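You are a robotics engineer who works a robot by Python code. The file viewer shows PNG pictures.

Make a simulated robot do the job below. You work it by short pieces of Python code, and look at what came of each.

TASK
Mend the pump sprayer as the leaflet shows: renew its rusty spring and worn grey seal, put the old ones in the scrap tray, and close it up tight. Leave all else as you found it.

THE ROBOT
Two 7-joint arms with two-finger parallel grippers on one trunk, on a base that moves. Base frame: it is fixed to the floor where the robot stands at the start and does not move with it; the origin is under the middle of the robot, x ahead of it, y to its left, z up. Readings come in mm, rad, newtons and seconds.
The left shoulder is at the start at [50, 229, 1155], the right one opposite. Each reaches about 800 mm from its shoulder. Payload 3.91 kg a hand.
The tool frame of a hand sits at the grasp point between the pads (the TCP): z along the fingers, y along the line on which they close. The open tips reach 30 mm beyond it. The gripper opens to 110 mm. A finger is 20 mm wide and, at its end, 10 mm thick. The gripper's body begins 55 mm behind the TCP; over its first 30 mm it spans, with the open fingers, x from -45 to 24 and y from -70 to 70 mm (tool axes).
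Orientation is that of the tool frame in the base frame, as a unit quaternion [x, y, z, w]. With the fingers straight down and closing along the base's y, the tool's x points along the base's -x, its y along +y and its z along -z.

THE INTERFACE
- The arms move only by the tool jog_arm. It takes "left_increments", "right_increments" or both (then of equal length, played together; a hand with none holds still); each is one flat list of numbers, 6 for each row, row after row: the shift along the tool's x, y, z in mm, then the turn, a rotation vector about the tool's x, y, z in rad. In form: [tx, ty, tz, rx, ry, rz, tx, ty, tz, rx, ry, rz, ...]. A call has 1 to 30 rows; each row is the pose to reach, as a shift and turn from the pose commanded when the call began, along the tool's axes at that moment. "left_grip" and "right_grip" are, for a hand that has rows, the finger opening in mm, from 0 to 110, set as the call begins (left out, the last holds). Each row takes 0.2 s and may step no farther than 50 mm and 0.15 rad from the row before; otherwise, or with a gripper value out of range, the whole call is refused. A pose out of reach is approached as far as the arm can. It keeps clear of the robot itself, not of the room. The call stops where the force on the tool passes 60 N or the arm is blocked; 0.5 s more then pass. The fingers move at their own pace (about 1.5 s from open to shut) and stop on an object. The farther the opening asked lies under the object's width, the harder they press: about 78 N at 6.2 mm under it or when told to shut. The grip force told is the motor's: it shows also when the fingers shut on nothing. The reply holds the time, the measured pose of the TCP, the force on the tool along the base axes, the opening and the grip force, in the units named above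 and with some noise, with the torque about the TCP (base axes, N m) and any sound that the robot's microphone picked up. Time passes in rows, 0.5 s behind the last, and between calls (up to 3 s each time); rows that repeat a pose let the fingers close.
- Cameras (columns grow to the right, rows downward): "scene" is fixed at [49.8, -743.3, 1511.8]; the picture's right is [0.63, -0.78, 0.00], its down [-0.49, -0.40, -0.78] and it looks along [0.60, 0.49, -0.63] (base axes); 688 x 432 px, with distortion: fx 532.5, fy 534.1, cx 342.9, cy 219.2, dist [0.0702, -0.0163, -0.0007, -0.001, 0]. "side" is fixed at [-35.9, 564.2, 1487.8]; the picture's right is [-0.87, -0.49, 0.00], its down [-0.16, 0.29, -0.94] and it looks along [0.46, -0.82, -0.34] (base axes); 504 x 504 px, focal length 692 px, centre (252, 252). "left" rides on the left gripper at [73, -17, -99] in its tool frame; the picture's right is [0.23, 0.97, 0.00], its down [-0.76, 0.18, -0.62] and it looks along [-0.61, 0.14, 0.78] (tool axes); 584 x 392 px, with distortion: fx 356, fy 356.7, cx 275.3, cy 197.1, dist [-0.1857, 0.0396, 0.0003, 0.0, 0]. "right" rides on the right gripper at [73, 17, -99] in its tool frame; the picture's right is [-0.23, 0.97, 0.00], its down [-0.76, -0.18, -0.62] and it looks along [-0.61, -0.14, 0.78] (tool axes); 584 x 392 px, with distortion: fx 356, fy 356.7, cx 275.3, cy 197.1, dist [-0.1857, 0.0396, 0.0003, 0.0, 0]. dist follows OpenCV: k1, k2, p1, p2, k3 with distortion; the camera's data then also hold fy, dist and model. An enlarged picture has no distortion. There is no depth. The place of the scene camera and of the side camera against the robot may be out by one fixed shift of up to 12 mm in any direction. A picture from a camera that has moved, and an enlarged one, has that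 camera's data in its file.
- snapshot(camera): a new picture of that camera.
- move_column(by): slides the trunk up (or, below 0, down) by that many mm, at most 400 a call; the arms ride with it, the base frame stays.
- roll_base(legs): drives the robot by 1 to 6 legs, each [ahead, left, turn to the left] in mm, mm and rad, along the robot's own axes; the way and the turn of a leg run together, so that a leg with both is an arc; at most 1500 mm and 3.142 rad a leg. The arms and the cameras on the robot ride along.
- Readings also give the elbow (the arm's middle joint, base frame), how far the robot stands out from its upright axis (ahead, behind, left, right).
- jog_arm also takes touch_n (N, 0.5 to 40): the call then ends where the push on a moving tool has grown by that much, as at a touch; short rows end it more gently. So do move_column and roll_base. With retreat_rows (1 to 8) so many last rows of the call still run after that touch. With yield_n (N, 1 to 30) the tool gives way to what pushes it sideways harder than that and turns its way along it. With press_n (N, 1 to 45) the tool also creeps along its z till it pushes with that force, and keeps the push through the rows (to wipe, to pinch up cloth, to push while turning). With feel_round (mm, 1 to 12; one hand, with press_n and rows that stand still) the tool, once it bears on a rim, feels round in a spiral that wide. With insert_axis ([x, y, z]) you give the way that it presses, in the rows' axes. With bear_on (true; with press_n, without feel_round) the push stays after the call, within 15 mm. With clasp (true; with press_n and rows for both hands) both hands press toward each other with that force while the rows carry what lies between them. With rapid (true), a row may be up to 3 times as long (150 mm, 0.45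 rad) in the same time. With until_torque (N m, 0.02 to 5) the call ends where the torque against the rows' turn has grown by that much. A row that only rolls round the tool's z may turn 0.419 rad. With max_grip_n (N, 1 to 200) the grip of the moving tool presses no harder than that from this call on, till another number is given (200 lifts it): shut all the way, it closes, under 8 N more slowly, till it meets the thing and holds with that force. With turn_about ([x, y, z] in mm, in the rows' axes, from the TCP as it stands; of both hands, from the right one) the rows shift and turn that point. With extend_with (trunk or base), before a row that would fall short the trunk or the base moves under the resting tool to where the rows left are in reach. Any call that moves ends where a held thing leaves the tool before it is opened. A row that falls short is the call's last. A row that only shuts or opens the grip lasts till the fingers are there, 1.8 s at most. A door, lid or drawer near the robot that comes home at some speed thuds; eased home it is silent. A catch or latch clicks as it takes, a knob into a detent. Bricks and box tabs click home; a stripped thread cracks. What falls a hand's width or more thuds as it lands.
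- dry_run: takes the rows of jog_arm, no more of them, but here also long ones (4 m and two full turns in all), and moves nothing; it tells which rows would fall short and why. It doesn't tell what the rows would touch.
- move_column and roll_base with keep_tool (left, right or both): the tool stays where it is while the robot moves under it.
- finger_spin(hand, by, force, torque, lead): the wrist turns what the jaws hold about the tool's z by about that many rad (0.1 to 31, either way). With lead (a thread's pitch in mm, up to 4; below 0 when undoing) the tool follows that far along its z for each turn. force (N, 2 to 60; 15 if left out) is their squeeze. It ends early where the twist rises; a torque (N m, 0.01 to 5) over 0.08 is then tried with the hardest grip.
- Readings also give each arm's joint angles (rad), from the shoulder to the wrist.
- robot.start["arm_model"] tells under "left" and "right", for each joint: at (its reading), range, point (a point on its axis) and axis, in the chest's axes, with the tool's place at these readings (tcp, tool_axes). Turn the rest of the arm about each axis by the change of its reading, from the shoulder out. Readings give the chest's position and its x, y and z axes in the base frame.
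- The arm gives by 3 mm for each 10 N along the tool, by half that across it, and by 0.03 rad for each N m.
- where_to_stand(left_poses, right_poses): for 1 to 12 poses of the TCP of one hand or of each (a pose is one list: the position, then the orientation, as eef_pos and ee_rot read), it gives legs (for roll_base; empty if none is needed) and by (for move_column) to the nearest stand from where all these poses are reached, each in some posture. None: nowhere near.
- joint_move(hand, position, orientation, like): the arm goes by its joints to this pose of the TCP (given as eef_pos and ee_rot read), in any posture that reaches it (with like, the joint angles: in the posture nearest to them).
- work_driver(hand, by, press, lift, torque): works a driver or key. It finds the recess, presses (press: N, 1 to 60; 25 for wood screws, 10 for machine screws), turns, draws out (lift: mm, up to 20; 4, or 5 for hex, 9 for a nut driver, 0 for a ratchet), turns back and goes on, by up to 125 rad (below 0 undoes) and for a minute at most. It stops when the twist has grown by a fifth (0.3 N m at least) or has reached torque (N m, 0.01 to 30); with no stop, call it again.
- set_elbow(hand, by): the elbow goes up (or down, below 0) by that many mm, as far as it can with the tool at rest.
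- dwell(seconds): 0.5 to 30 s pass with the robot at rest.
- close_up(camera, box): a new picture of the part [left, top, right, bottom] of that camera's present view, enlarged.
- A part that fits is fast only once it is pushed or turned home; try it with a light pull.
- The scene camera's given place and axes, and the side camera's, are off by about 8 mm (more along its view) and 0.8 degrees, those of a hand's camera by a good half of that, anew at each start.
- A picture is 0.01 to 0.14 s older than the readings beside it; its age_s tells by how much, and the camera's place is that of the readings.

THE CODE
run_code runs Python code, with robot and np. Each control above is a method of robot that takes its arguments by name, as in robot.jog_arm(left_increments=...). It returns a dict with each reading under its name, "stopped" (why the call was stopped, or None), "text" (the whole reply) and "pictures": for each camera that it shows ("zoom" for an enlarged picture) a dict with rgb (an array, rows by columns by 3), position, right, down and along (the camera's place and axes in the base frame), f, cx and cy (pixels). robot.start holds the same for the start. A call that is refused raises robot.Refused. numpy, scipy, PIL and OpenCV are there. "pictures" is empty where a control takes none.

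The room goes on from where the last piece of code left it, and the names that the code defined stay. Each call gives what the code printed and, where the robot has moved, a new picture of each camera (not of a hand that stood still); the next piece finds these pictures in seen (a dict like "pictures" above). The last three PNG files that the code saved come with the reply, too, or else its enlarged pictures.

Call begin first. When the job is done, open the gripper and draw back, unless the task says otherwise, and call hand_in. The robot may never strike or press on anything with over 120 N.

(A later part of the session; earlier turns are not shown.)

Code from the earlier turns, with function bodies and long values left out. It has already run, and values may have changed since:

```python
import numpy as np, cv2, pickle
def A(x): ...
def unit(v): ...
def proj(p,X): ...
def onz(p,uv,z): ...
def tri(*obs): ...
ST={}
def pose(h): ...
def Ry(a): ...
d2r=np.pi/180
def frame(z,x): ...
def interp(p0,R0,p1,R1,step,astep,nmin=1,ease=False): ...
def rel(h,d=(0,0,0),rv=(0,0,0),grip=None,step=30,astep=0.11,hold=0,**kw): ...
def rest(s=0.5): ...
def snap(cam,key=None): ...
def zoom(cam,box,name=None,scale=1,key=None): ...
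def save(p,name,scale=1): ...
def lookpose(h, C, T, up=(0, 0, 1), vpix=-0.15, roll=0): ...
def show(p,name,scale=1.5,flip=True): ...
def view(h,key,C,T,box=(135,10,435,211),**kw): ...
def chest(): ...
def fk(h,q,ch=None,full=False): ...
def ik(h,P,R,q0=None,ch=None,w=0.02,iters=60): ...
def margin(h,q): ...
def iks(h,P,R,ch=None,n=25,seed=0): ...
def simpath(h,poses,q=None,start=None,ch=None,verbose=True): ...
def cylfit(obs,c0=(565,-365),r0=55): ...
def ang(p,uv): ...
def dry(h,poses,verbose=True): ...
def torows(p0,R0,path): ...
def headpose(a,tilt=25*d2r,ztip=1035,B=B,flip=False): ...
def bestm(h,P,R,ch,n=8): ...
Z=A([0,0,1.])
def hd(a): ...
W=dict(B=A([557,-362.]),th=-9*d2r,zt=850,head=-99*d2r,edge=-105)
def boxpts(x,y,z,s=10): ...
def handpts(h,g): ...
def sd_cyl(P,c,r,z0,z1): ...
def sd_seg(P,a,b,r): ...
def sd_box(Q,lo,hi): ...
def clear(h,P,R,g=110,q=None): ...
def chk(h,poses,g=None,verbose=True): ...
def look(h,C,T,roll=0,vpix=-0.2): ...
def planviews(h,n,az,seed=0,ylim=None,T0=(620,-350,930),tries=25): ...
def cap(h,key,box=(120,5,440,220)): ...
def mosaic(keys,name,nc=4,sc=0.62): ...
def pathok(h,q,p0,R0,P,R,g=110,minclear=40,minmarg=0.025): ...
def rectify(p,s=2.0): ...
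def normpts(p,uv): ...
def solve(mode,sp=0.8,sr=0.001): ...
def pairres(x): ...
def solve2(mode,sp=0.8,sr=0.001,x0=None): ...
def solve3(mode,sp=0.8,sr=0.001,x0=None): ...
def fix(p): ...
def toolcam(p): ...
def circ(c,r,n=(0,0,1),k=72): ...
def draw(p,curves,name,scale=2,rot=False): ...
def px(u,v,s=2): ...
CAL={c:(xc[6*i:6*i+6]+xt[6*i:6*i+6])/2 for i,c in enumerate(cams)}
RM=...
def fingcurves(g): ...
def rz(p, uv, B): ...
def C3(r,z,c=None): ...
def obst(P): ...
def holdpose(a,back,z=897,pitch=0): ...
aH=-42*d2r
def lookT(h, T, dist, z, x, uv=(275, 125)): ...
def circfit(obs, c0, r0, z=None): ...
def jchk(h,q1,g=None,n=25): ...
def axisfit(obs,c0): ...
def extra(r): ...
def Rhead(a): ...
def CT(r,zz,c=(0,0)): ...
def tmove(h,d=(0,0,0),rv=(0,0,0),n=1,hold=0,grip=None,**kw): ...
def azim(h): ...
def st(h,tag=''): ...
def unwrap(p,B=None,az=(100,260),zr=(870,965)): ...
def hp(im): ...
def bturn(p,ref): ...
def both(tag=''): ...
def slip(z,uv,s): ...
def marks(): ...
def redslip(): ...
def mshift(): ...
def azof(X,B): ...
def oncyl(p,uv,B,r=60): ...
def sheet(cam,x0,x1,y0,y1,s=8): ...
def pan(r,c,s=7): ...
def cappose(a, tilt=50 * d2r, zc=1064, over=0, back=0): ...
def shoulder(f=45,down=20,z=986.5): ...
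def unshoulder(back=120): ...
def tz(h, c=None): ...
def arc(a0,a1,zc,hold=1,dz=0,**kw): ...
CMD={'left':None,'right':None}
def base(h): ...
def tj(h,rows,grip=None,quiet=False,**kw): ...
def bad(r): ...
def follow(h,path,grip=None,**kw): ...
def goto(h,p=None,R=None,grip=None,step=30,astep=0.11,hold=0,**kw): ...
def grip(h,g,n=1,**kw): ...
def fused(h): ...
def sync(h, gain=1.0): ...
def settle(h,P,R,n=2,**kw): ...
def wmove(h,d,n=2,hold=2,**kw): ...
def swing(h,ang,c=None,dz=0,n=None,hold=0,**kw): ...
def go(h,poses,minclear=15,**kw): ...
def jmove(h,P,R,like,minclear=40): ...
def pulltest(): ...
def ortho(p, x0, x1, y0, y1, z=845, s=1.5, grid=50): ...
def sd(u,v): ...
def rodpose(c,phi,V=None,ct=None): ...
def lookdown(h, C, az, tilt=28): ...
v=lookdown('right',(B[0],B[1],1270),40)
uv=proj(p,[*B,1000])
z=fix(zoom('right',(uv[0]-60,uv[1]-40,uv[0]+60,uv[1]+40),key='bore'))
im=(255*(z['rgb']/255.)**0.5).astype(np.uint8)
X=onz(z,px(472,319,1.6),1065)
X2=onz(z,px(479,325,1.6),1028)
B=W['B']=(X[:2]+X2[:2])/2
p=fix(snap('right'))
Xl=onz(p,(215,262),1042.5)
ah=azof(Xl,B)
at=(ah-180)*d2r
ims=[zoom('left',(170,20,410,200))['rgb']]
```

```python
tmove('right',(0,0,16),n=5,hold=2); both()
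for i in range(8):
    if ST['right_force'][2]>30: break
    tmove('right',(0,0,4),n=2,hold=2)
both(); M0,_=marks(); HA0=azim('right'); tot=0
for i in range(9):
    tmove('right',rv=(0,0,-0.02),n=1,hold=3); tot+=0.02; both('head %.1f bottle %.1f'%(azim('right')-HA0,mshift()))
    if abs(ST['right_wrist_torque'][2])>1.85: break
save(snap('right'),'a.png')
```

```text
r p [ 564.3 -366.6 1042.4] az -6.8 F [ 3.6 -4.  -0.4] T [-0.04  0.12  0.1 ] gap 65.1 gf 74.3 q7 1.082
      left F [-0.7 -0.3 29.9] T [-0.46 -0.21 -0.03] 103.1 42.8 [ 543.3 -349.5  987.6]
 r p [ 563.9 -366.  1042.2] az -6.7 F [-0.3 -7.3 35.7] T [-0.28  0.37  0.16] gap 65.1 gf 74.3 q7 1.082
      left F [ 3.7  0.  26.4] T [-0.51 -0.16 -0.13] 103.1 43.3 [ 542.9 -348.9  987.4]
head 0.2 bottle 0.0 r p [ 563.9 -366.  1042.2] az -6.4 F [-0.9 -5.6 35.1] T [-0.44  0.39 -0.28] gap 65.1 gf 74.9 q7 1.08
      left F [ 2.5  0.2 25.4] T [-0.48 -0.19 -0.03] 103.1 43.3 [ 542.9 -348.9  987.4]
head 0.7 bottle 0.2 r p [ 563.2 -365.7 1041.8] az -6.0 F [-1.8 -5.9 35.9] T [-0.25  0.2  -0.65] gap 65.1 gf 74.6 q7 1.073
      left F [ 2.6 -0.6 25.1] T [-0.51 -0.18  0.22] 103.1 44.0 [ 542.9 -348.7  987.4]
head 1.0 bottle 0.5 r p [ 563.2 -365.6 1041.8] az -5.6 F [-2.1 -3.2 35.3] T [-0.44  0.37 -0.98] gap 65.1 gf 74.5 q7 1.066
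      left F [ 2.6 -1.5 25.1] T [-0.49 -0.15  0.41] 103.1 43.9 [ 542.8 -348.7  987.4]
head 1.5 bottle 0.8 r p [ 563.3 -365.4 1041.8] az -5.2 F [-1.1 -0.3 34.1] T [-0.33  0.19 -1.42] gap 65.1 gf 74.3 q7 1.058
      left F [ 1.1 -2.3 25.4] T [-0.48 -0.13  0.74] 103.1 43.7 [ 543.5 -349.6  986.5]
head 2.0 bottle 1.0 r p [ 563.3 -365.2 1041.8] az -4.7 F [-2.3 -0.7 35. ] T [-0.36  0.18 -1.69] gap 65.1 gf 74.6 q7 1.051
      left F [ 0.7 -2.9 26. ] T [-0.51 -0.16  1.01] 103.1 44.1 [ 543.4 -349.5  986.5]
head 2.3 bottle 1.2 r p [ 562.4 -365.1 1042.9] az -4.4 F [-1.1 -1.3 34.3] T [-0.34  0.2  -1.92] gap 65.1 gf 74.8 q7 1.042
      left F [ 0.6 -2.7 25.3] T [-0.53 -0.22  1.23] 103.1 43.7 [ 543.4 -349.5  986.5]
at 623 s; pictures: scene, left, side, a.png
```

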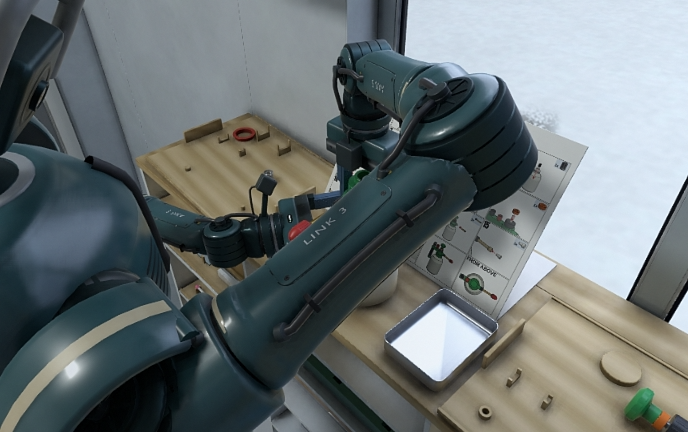

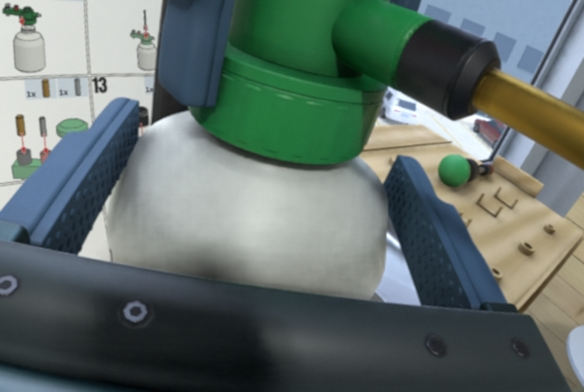

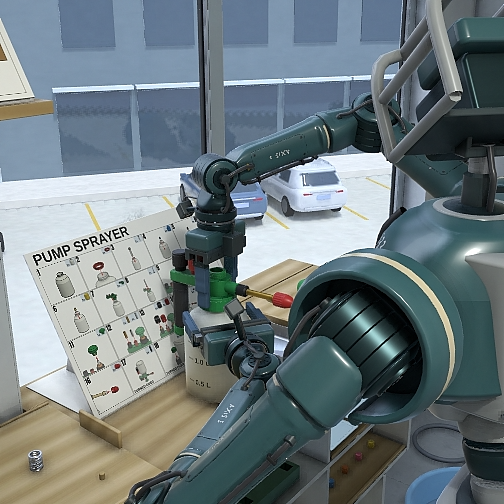

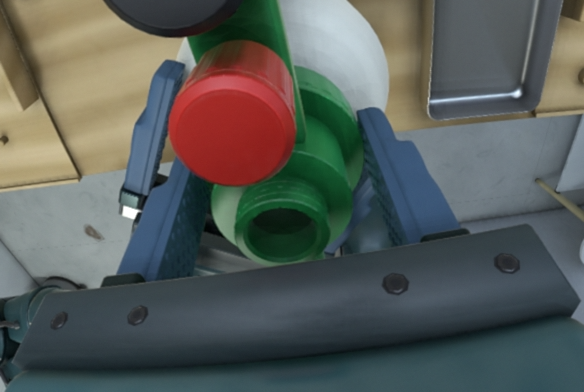

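```python
tmove('right',rv=(0,0,tot-0.005),n=3,hold=2); tmove('right',(0,0,-17),n=4,hold=2); both()
grip('right',84,n=3); tmove('right',(0,0,-90),n=5,hold=1); sync('right')
p=fix(zoom('left',(330,0,584,170),key='ln')); s=fix(zoom('side',(205,265,295,325),key='ln2'))
save(p,'a.png',1.5); save(s,'b.png',1.5)
```

```text
r p [ 562.2 -365.  1042.9] az -6.1 F [ 0.  -1.8  2.3] T [-0.08 -0.24  0.21] gap 65.1 gf 74.9 q7 1.079
      left F [-1.5  2.6 26.1] T [-0.47 -0.19  0.21] 103.1 43.7 [ 542.6 -346.9  985.2]
at 629 s; pictures: scene, right, side, a.png, b.png
```

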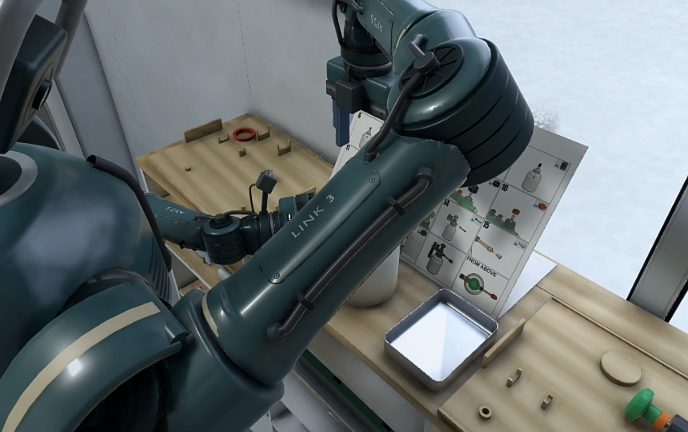

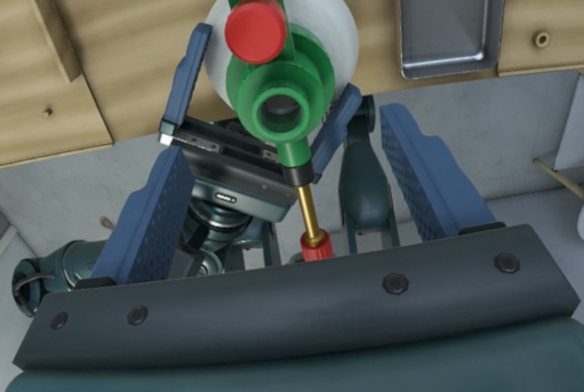

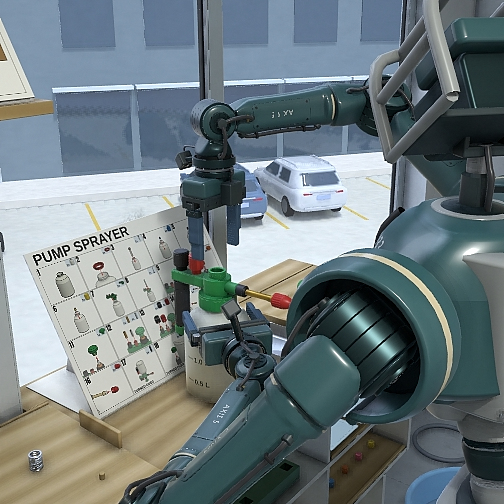

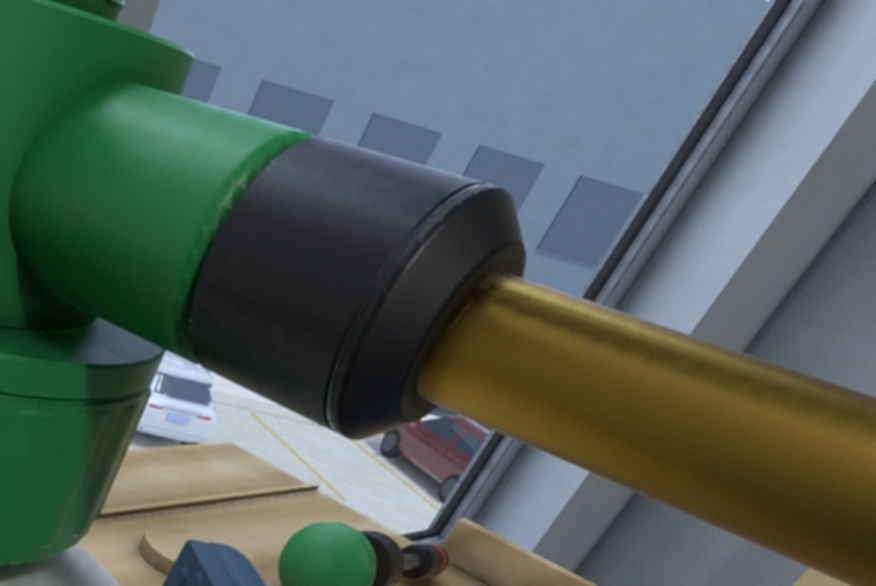

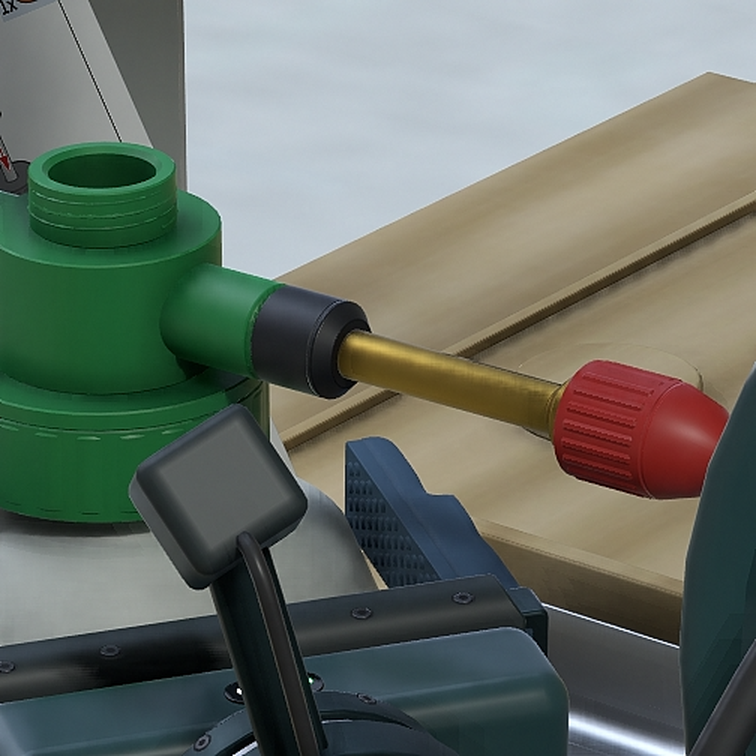

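```python
pr=fix(snap('right'))
X1=tri((p,px(455,345,1.5)),(s,px(347,357,1.5))); X2=tri((pr,(315,236)),(s,px(553,410,1.5))); print(X1,X2)
Xn=onz(pr,(280.5,110),1065); print(Xn)
ld=unit([*(X2[0]-X1[0])[:2],0]); print(np.degrees(np.arctan2(ld[1],ld[0])), np.linalg.norm(X1[0][:2]-B))
G=X1[0]-ld*5; G[2]=1062
Rg=frame((0,0,-1),-ld)
W['skip']=('knob','lance')
go('right',[(G+Z*70,Rg)],grip=40,minclear=5); settle('right',G+Z*30,Rg,step=10); goto('right',G,Rg,step=3,touch_n=3); 
grip('right',0,n=6,max_grip_n=20); grip('right',0,n=3,max_grip_n=200); rest(); both()
ims=[zoom('left',(330,0,584,170))['rgb']]
save(ims[0],'a.png',1.2)
```

```text
(array([ 499.86, -357.34, 1041.19]), [0.6, 0.6]) (array([ 449.79, -353.41, 1043.61]), [2.3, 2.3])
[ 562.95 -365.89 1065.  ]
175.50939079010212 63.29213621677801
 r p [ 505.1 -358.6 1062.8] az -4.6 F [-1.2 -3.3  0.1] T [ 0.03  0.06 -0.2 ] gap 18.7 gf 78.7 q7 1.192
      left F [-0.3  1.5 27.5] T [-0.5  -0.21  0.02] 103.1 43.8 [ 543.5 -347.6  986.7]
at 640 s; pictures: scene, right, side, a.png
```

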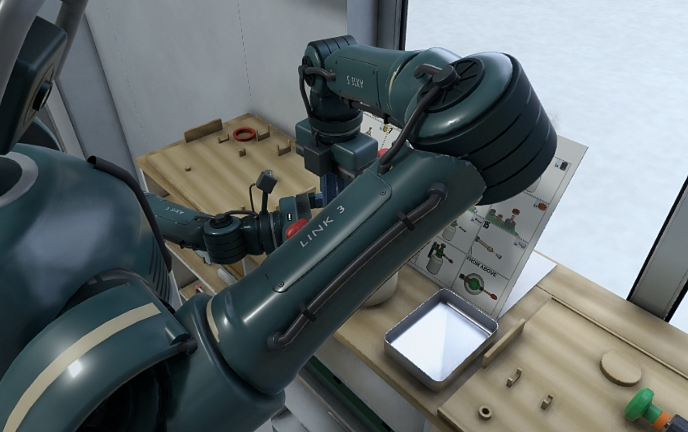

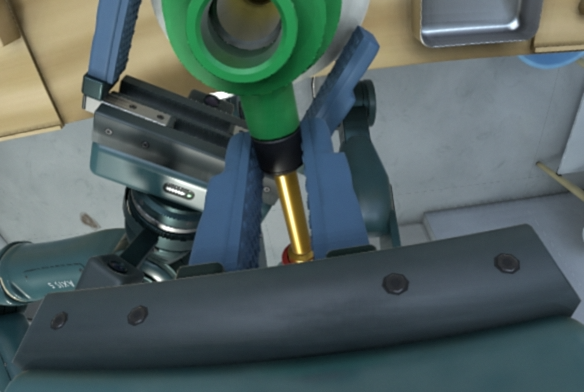

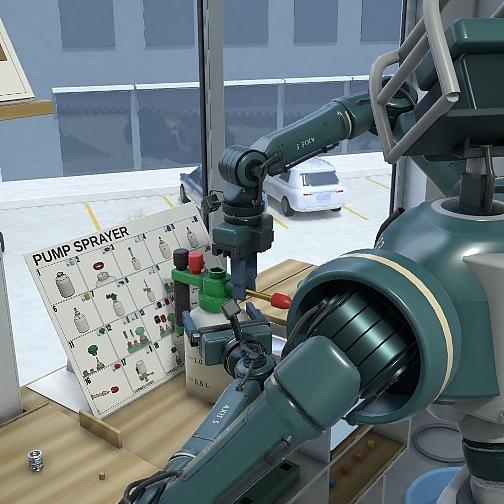

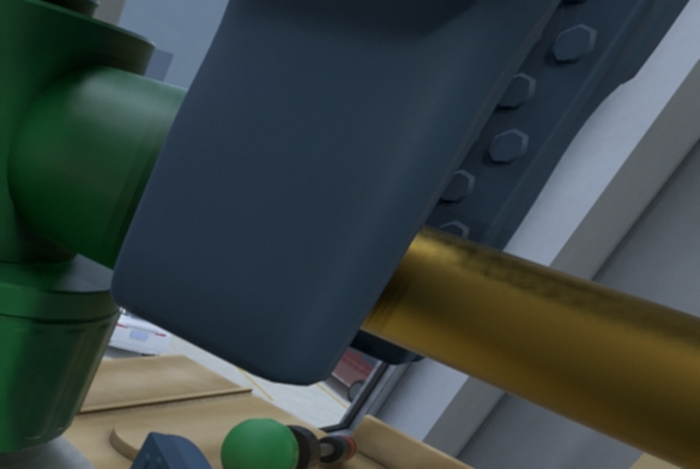

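```python
grip('right',26,n=2); tmove('right',(-2.5,0.5,0),hold=1); grip('right',0,n=5,max_grip_n=20); grip('right',0,n=3,max_grip_n=200); rest(); both()
ims=[zoom('right',(225,100,345,181))['rgb']]; tot=0
for i in range(10):
    tmove('right',(-1.5,0,0),n=1,hold=3); tot+=1.5; f=A(ST['right_force'])@ld; both('pull %.1f'%f)
    if f<-22: break
    if i>2 and f>-2: break
ims.append(zoom('right',(225,100,345,181))['rgb']); save(np.hstack(ims),'a.png')
```

```text
r p [ 501.8 -358.4 1062.6] az -4.7 F [ 0.8 -0.3  0.5] T [-0.15 -0.08 -0.07] gap 18.7 gf 77.7 q7 1.203
      left F [ 0.6  2.2 27.7] T [-0.48 -0.24  0.02] 103.1 42.8 [ 543.4 -347.8  986.7]
pull -3.0 r p [ 501.6 -358.4 1062.5] az -4.7 F [ 2.9 -1.1 -0.1] T [-0.19 -0.07 -0.04] gap 18.7 gf 78.1 q7 1.204
      left F [-0.3  2.4 27.9] T [-0.45 -0.27  0.05] 103.1 44.0 [ 543.3 -347.8  986.7]
pull -5.7 r p [ 501.4 -358.3 1062.5] az -4.7 F [ 5.6 -2.  -0.5] T [-0.17 -0.1  -0.04] gap 18.7 gf 78.1 q7 1.206
      left F [-0.7  1.3 27.8] T [-0.45 -0.31 -0.04] 103.1 43.7 [ 543.2 -347.7  986.6]
pull -7.0 r p [ 501.4 -359.4 1061.6] az -4.8 F [ 6.8 -3.   0.2] T [-0.2  -0.09 -0.06] gap 18.7 gf 78.1 q7 1.211
      left F [-3.2  2.1 27.7] T [-0.48 -0.31 -0.04] 103.1 43.8 [ 542.9 -347.8  986.7]
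pull -10.1 r p [ 501.7 -359.1 1063.1] az -4.8 F [ 9.7 -5.   0.2] T [-0.11 -0.15 -0.16] gap 18.7 gf 78.0 q7 1.215
      left F [-3.7  3.4 28.7] T [-0.48 -0.33 -0.03] 103.1 43.5 [ 542.7 -349.   986.3]
  ! right ['heard: pop']
pull -0.9 r p [ 494.2 -357.4 1062.5] az -4.5 F [ 0.7 -3.   0. ] T [-0.07 -0.03 -0.05] gap 18.7 gf 77.6 q7 1.216
      left F [-0.8  3.1 28.4] T [-0.54 -0.27 -0.05] 103.1 43.5 [ 543.5 -348.4  986.8]
at 648 s; pictures: scene, right, side, a.png
```

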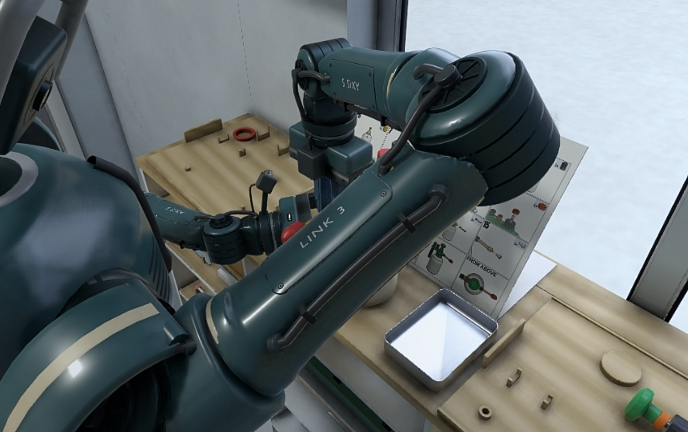

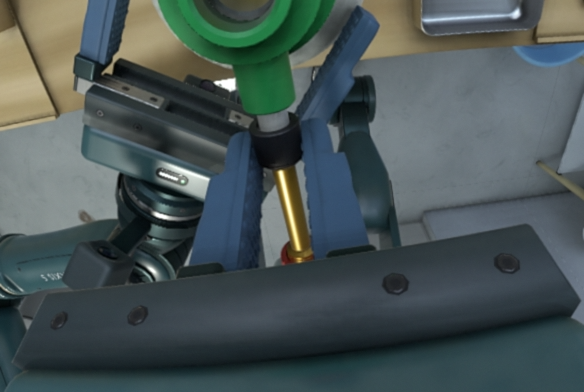

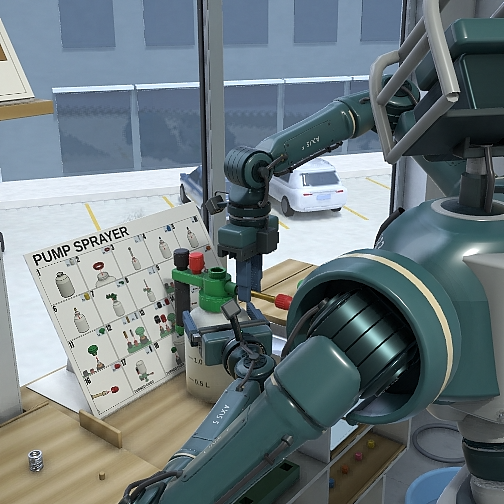

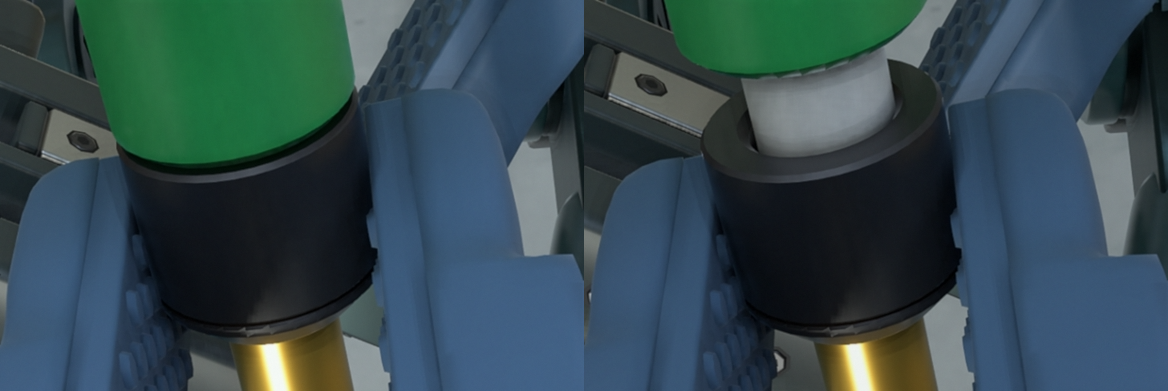

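```python
LANCE_GRIP=dict(pose=pose('right'),ld=ld,B=B.copy())
tmove('right',(-14,0,0),n=5,hold=1); st('right')
z=toolcam(zoom('right',(215,70,365,171),key='lanceoff')); save(z,'a.png',1.5)
P,R=base('right'); W['skip']=('knob','lance')
go('right',[(P+Z*70,R),(A([500,-520,1110]),Rhead(30*d2r)),(A([590,-655,960]),Rhead(82.3*d2r))],minclear=5,step=20)
settle('right',A([590,-655,895]),Rhead(82.3*d2r),step=10,n=1)
r=goto('right',A([590,-655,870]),None,step=1,touch_n=2); rest(); st('right')
save(snap('right'),'b.png')
```

```text
r p [ 481.1 -356.1 1063.8] az -4.5 F [ 0.2  0.4 -0.2] T [ 0.   -0.03 -0.02] gap 18.7 gf 78.1 q7 1.253
  ! right ["stopped in row 21 (right hand): the force on the tool changed by as much as was asked; the commanded pose now lies on the row's line, as far along as the tool got"]
 r p [ 590.9 -655.3  877.1] az 82.7 F [ 1.1  0.8 -0.1] T [-0.03 -0.01  0.02] gap 18.7 gf 78.2 q7 -1.054
at 664 s; pictures: scene, right, side, a.png, b.png
```

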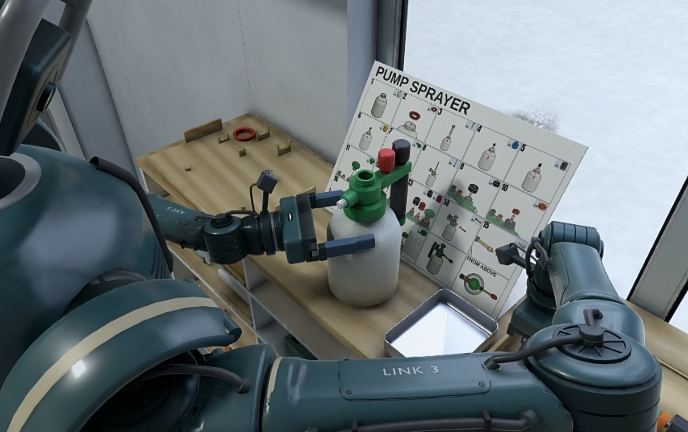

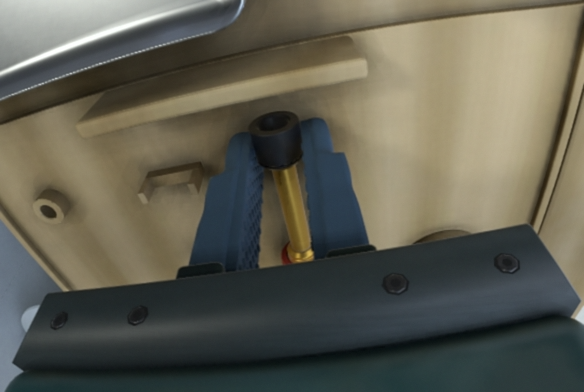

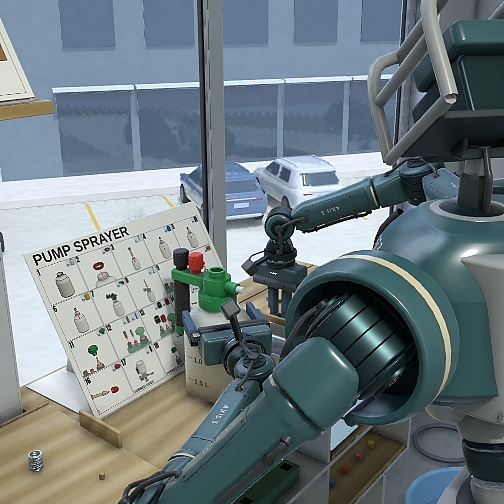

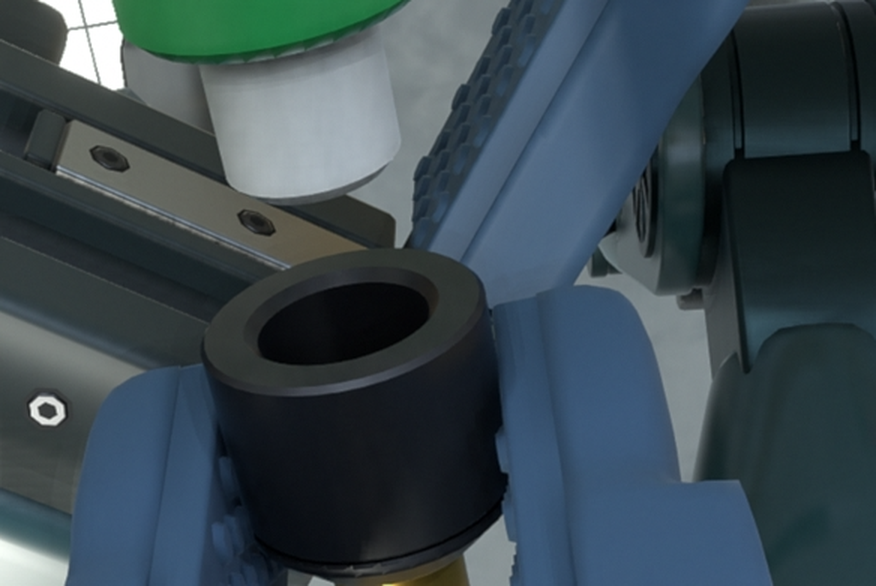

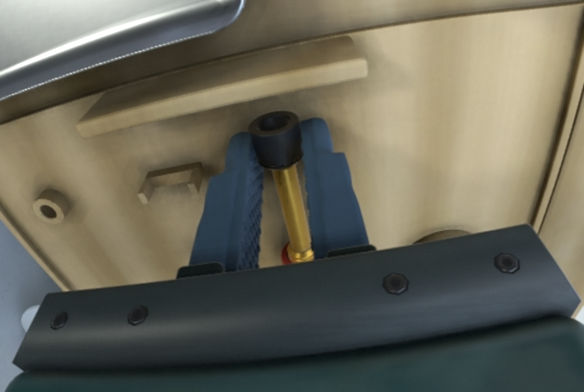

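```python
LANCEPUT=pose('right')
grip('right',23,n=5,max_grip_n=6); rest(1); grip('right',36,n=3); rest(1); tmove('right',(0,0,-80),n=6,hold=1); rest(1); i1=snap('right')['rgb']
def leftpress(f=26):
    rest(); 
    if ST['left_force'][2]<f-8: CMD['left']=None
    for i in range(9):
        if ST['left_force'][2]>f: break
        tmove('left',(-3,0,0),n=2,hold=2)
def tryhead(limit=1.2,at=None):
    at=(W['head']-np.pi) if at is None else at
    go('right',[(A([*B,1150]),Rhead(at))],grip=84,minclear=5,max_grip_n=200); settle('right',A([*B,1100]),Rhead(at),step=15)
    goto('right',A([*B,1043]),Rhead(at),step=4,touch_n=3); leftpress(20)
    grip('right',0,n=7,max_grip_n=20); grip('right',0,n=3,max_grip_n=200); rest(); both()
    global M0
    M0,_=marks(); HA0=azim('right'); tot=0
    for i in range(10):
        tmove('right',rv=(0,0,-0.02),n=1,hold=3); tot+=0.02; print('head %.1f bottle %.1f'%(azim('right')-HA0,mshift()),ST['right_wrist_torque'],ST['left_finger_gap'])
        if abs(ST['right_wrist_torque'][2])>limit:
            tmove('right',rv=(0,0,tot),n=3,hold=2); return False
    return True
go('right',[(A([540,-520,1130]),Rhead(30*d2r))],minclear=5)
print(tryhead()); save(i1,'a.png')
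```

```text
r p [ 561.5 -364.9 1042.9] az -6.4 F [2.3 1.  0.6] T [-0.08 -0.21  0.  ] gap 65.2 gf 74.6 q7 1.089
      left F [-3.5  1.5 22.7] T [-0.39 -0.38  0.12] 103.1 41.8 [ 544.4 -349.   985.4]
head 0.1 bottle 0.0 [-0.21, -0.11, -0.45] 103.1
head 0.7 bottle 0.8 [-0.24, -0.06, -0.78] 103.1
head 1.3 bottle 1.0 [-0.05, 0.1, -1.12] 103.1
head 1.7 bottle 1.2 [-0.2, -0.09, -1.44] 103.1
False
at 696 s; pictures: scene, right, side, a.png
```

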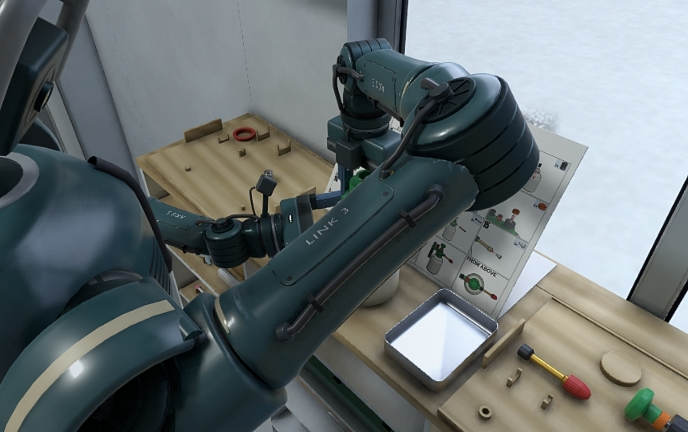

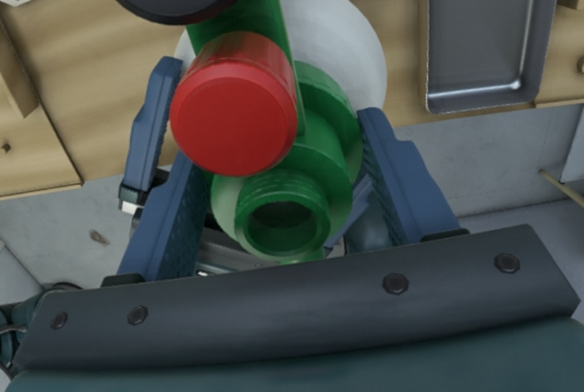

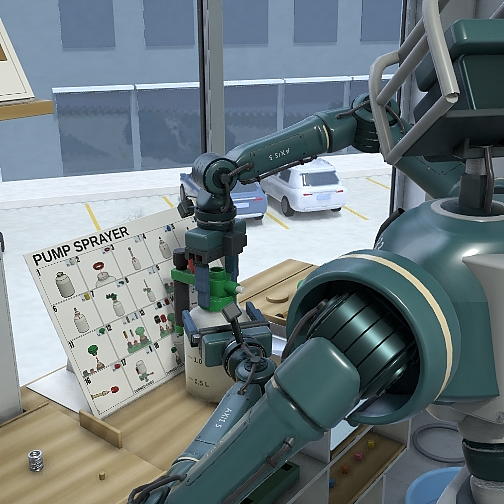

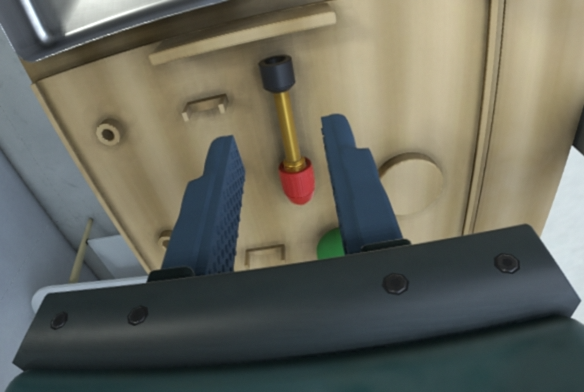

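```python
both(); M0,_=marks(); HA0=azim('right'); tot=0
for i in range(8):
    tmove('right',rv=(0,0,0.012),n=1,hold=3); tot+=0.012; print('head %.1f bottle %.1f'%(azim('right')-HA0,mshift()),ST['right_wrist_torque'],ST['left_finger_gap'])
    if abs(ST['right_wrist_torque'][2])>0.75: break
tmove('right',rv=(0,0,-tot),n=2,hold=2); both()
def pans(cam,r,c,s=7):
    x0=-204+c*80.7; y0=-117+r*66; return sheet(cam,x0,x0+81,y0,y0+66,s)
save(np.vstack([np.hstack([pans('side',2,0),pans('side',2,1)]),np.hstack([pans('side',3,0),pans('side',3,1)])]),'a.png')
```

```text
r p [ 562.  -366.9 1043.5] az -6.1 F [ 0.9 -0.4  0.6] T [-0.01  0.06  0.16] gap 65.2 gf 73.7 q7 1.08
      left F [-0.2  1.1 23.2] T [-0.33 -0.24  0.23] 103.1 41.9 [ 545.6 -349.8  986. ]
head -0.3 bottle -0.2 [-0.15, -0.12, 0.35] 103.1
head -0.8 bottle -0.8 [0.03, 0.0, 0.61] 103.1
head -1.0 bottle -1.0 [-0.18, -0.1, 0.74] 103.1
head -1.5 bottle -1.0 [0.0, 0.1, 0.91] 103.1
 r p [ 561.9 -367.  1043.5] az -7.0 F [ 0.7 -1.4  2.9] T [-0.24 -0.09 -0.14] gap 65.2 gf 73.9 q7 1.096
      left F [ 0.6  1.9 23.7] T [-0.37 -0.23 -0.23] 103.1 42.3 [ 545.7 -349.7  986.1]
at 700 s; pictures: scene, side, a.png
```

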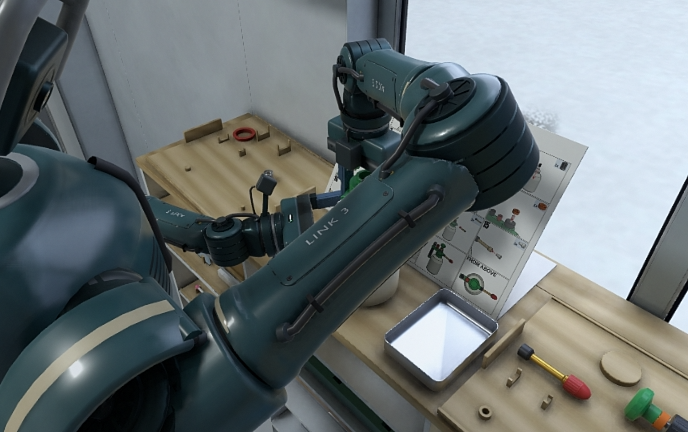

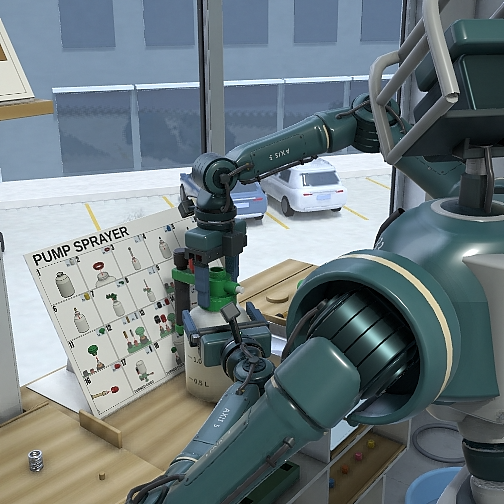

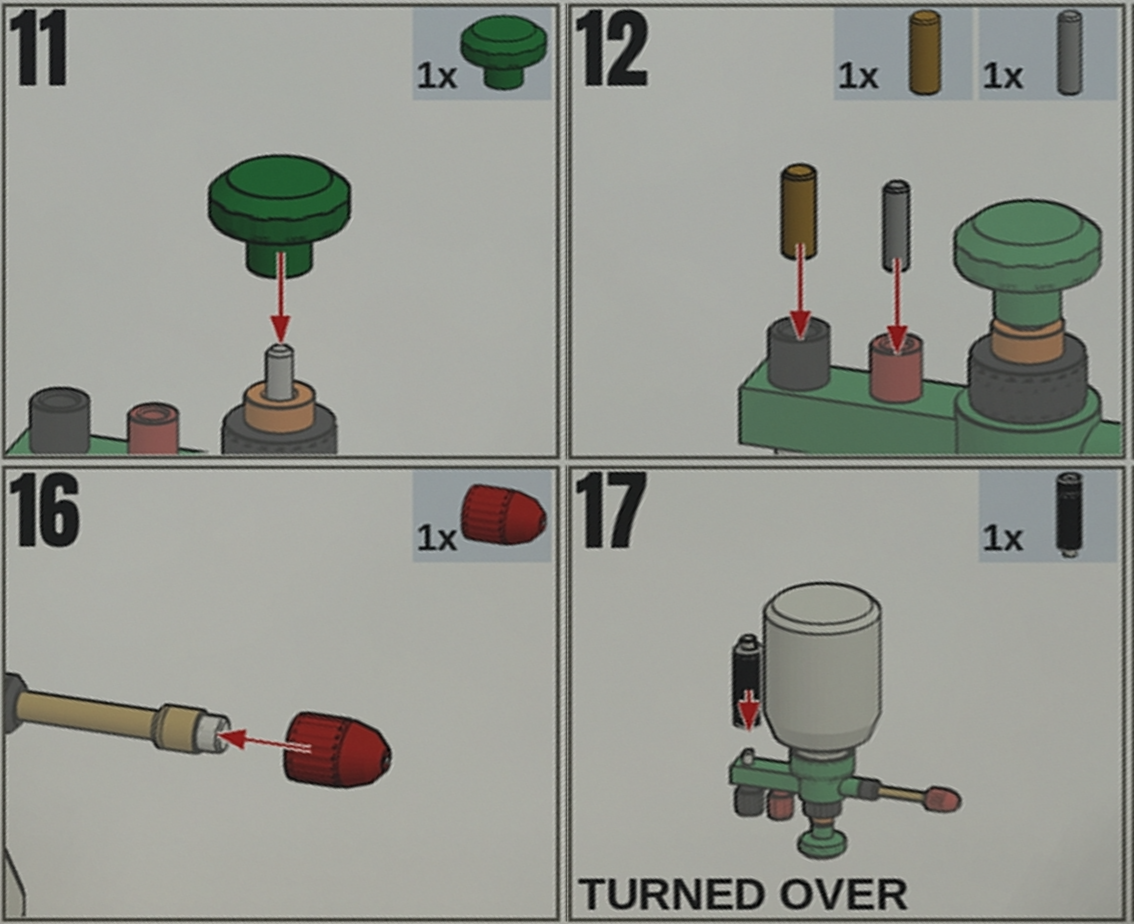

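```python
unshoulder(back=135); sync('left'); st('left')
tmove('right',(0,0,-8),n=4,hold=1); rest(); st('right')
a0=azim('right'); print(a0)
W['skip']=('knob','lance')
go('left',[holdpose(aH,150,z=975)],minclear=5)
P,R=base('right'); goto('right',A([560.3,-365.8,P[2]]),Rhead(a0*d2r))
tmove('right',rv=(0,0,-(138-a0)*d2r),n=24,hold=1); rest(); st('right')
settle('right',A([560.3,-365.8,1047]),Rhead(138*d2r),n=1)
tmove('right',(0,0,10),n=10,touch_n=6); rest(); st('right')
a=fix(zoom('left',(130,0,480,235),'a.png',2,key='h1')); s=fix(zoom('side',(170,240,290,380),'b.png',1.8,key='h2'))
```

```text
l p [ 462.4 -275.7  991.9] az -57.9 F [-0.1 -1.  -0.1] T [ 0.04 -0.01  0.  ] gap 109.9 gf 0.0 q7 -1.777
 r p [ 562.9 -365.9 1049.8] az -6.5 F [ 0.3  0.5 -3.6] T [0.04 0.07 0.03] gap 65.2 gf 73.9 q7 1.089
-6.537591981079075
 r p [ 560.3 -365.4 1052.8] az 138.1 F [ 0.5 -0.1 -3. ] T [-0.06 -0.05  0.01] gap 65.2 gf 73.9 q7 -1.346
  ! right ["stopped in row 7 (right hand): the force on the tool changed by as much as was asked; the commanded pose now lies on the row's line, as far along as the tool got"]
 r p [ 559.9 -365.4 1044.3] az 138.1 F [ 0.8  0.6 -2.1] T [ 0.   -0.04  0.04] gap 65.2 gf 74.1 q7 -1.335
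at 720 s; pictures: scene, right, left, side, a.png, b.png
```

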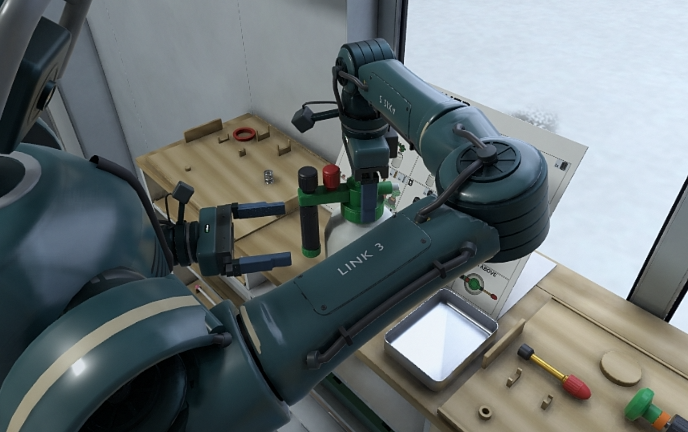

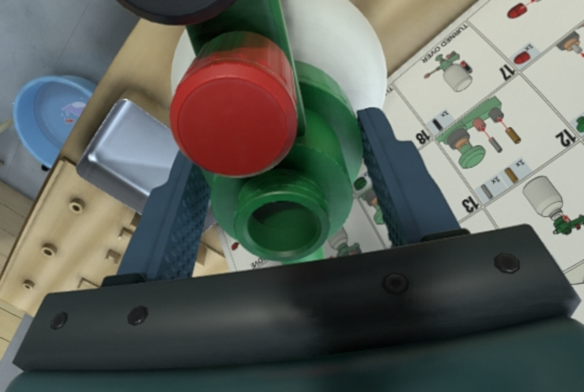

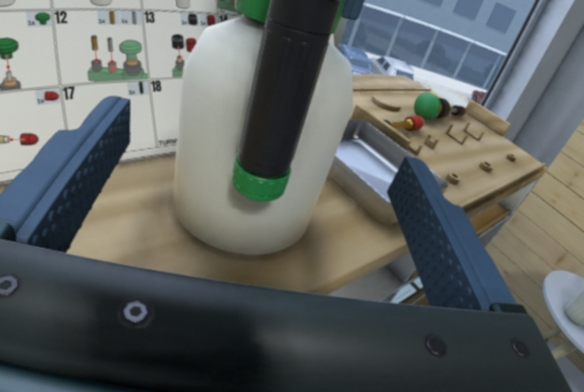

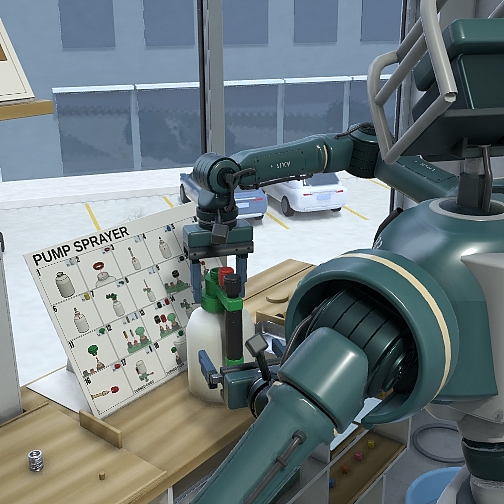

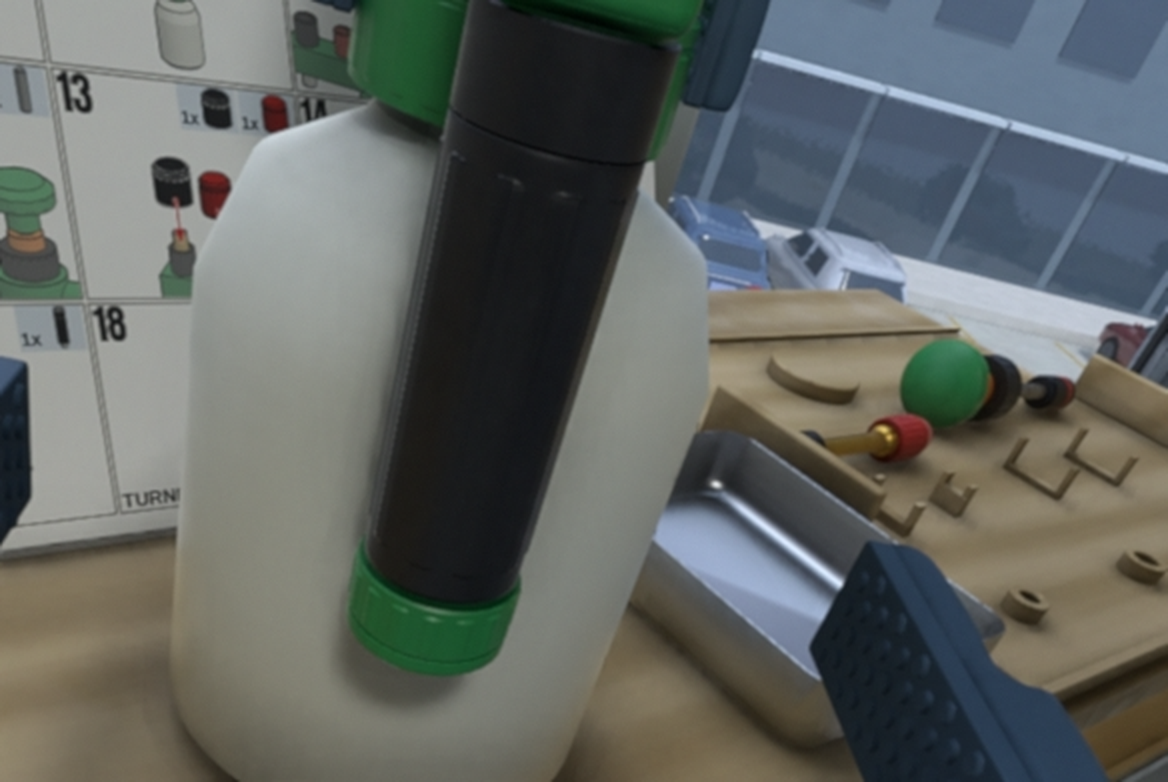

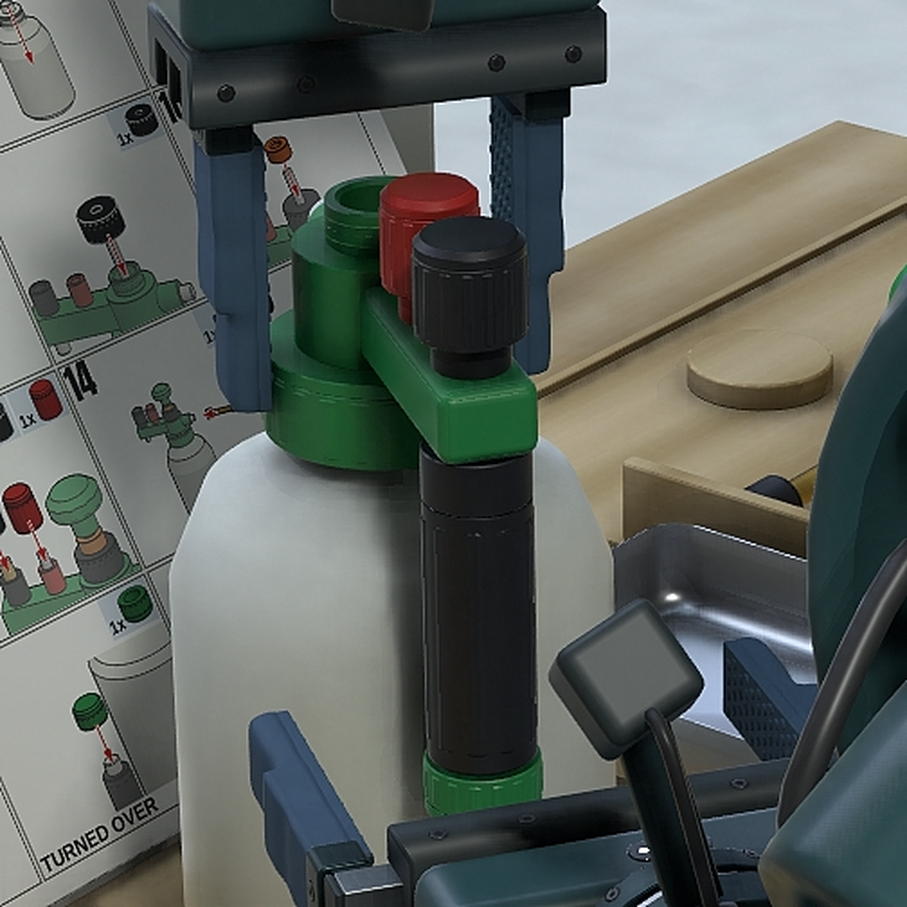

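```python
tmove('right',(0,0,4),n=2,hold=1); st('right')
B=W['B']=A([560.2,-365.6]); W['head']=318*d2r
H0=B+81*hd(138*d2r)[:2]
o=[(a,px(428,220)),(a,px(376,490)),(a,px(622,235)),(a,px(541,505))]
rr=[rz(*k,H0) for k in o]; print(rr); r_h=np.mean([k[0] for k in rr]); Hc,e=axisfit([(*k,r_h) for k in o],H0); print(H0,Hc,r_h,e)
def sidepose(c,a,z,back,pitch=0):
    zz=hd(a)*np.cos(pitch)-Z*np.sin(pitch); return A([c[0],c[1],z])-zz*back,frame(zz,Z)
settle('left',*sidepose(Hc,aH,1000,55),grip=50,step=10)
goto('left',*sidepose(Hc,aH,1000,19),step=3,touch_n=3); 
grip('left',0,n=7,max_grip_n=20); grip('left',0,n=3,max_grip_n=200); rest(); both()
ims=[zoom('left',(190,0,400,141))['rgb']]; tot=0
for i in range(14):
    r=tmove('left',(-1.5,0,0),n=1,hold=3); tot+=1.5; f=ST['left_force'][2]; print(tot,A(ST['left_force']),A(ST['left_eef_pos']),A(ST['right_force']))
    if f>24 or any('pop' in l for l in extra(r)): break
ims.append(zoom('left',(190,0,400,141))['rgb']); save(np.hstack(ims),'a.png')
```

```text
r p [ 559.8 -365.8 1044.2] az 138.1 F [-1.  -1.   5.5] T [ 0.05 -0.03 -0.01] gap 65.2 gf 74.0 q7 -1.337
[(np.float64(13.0), np.float64(1001.9)), (np.float64(12.6), np.float64(955.7)), (np.float64(15.1), np.float64(1007.4)), (np.float64(15.8), np.float64(961.4))]
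[ 500.01 -311.4 ] [ 498.74 -311.98] 14.125 [ 0.2  -0.22 -0.34  0.33]
  ! left ['left hand out of reach, approached as far as the arm can: row 3 (row 3: joint 4 at its end (1 is at the shoulder); short by 8.0 mm and 0.0 rad)']
  ! left ['left hand out of reach, approached as far as the arm can: row 1 (row 1: joint 4 at its end (1 is at the shoulder); short by 5.0 mm and 0.0 rad)']
  ! left ['left hand out of reach, approached as far as the arm can: row 1 (row 1: joint 4 at its end (1 is at the shoulder); short by 5.0 mm and 0.0 rad)']
 r p [ 559.6 -365.7 1044.1] az 138.2 F [-1.3 -2.7  5. ] T [ 0.11 -0.04  0.17] gap 65.2 gf 74.3 q7 -1.339
      left F [0.6 2.6 1.3] T [-0.03  0.02  0.  ] 26.1 72.4 [ 485.8 -299.6  999.3]
1.5 [0.1 3.4 1.5] [ 485.7 -299.8  999.3] [ 0.  -3.6  4.3]
3.0 [-0.1  1.8  5.1] [ 485.5 -299.6  999.1] [-0.6 -2.3  4.7]
4.5 [0.8 4.1 8.2] [ 485.5 -299.8  999.1] [-1.7 -1.9  5.3]
  ! left ['heard: pop']
6.0 [1.3 0.5 0. ] [ 485.1 -301.2  993.3] [-1.7 -1.9  3.6]
at 735 s; pictures: scene, left, side, a.png
```

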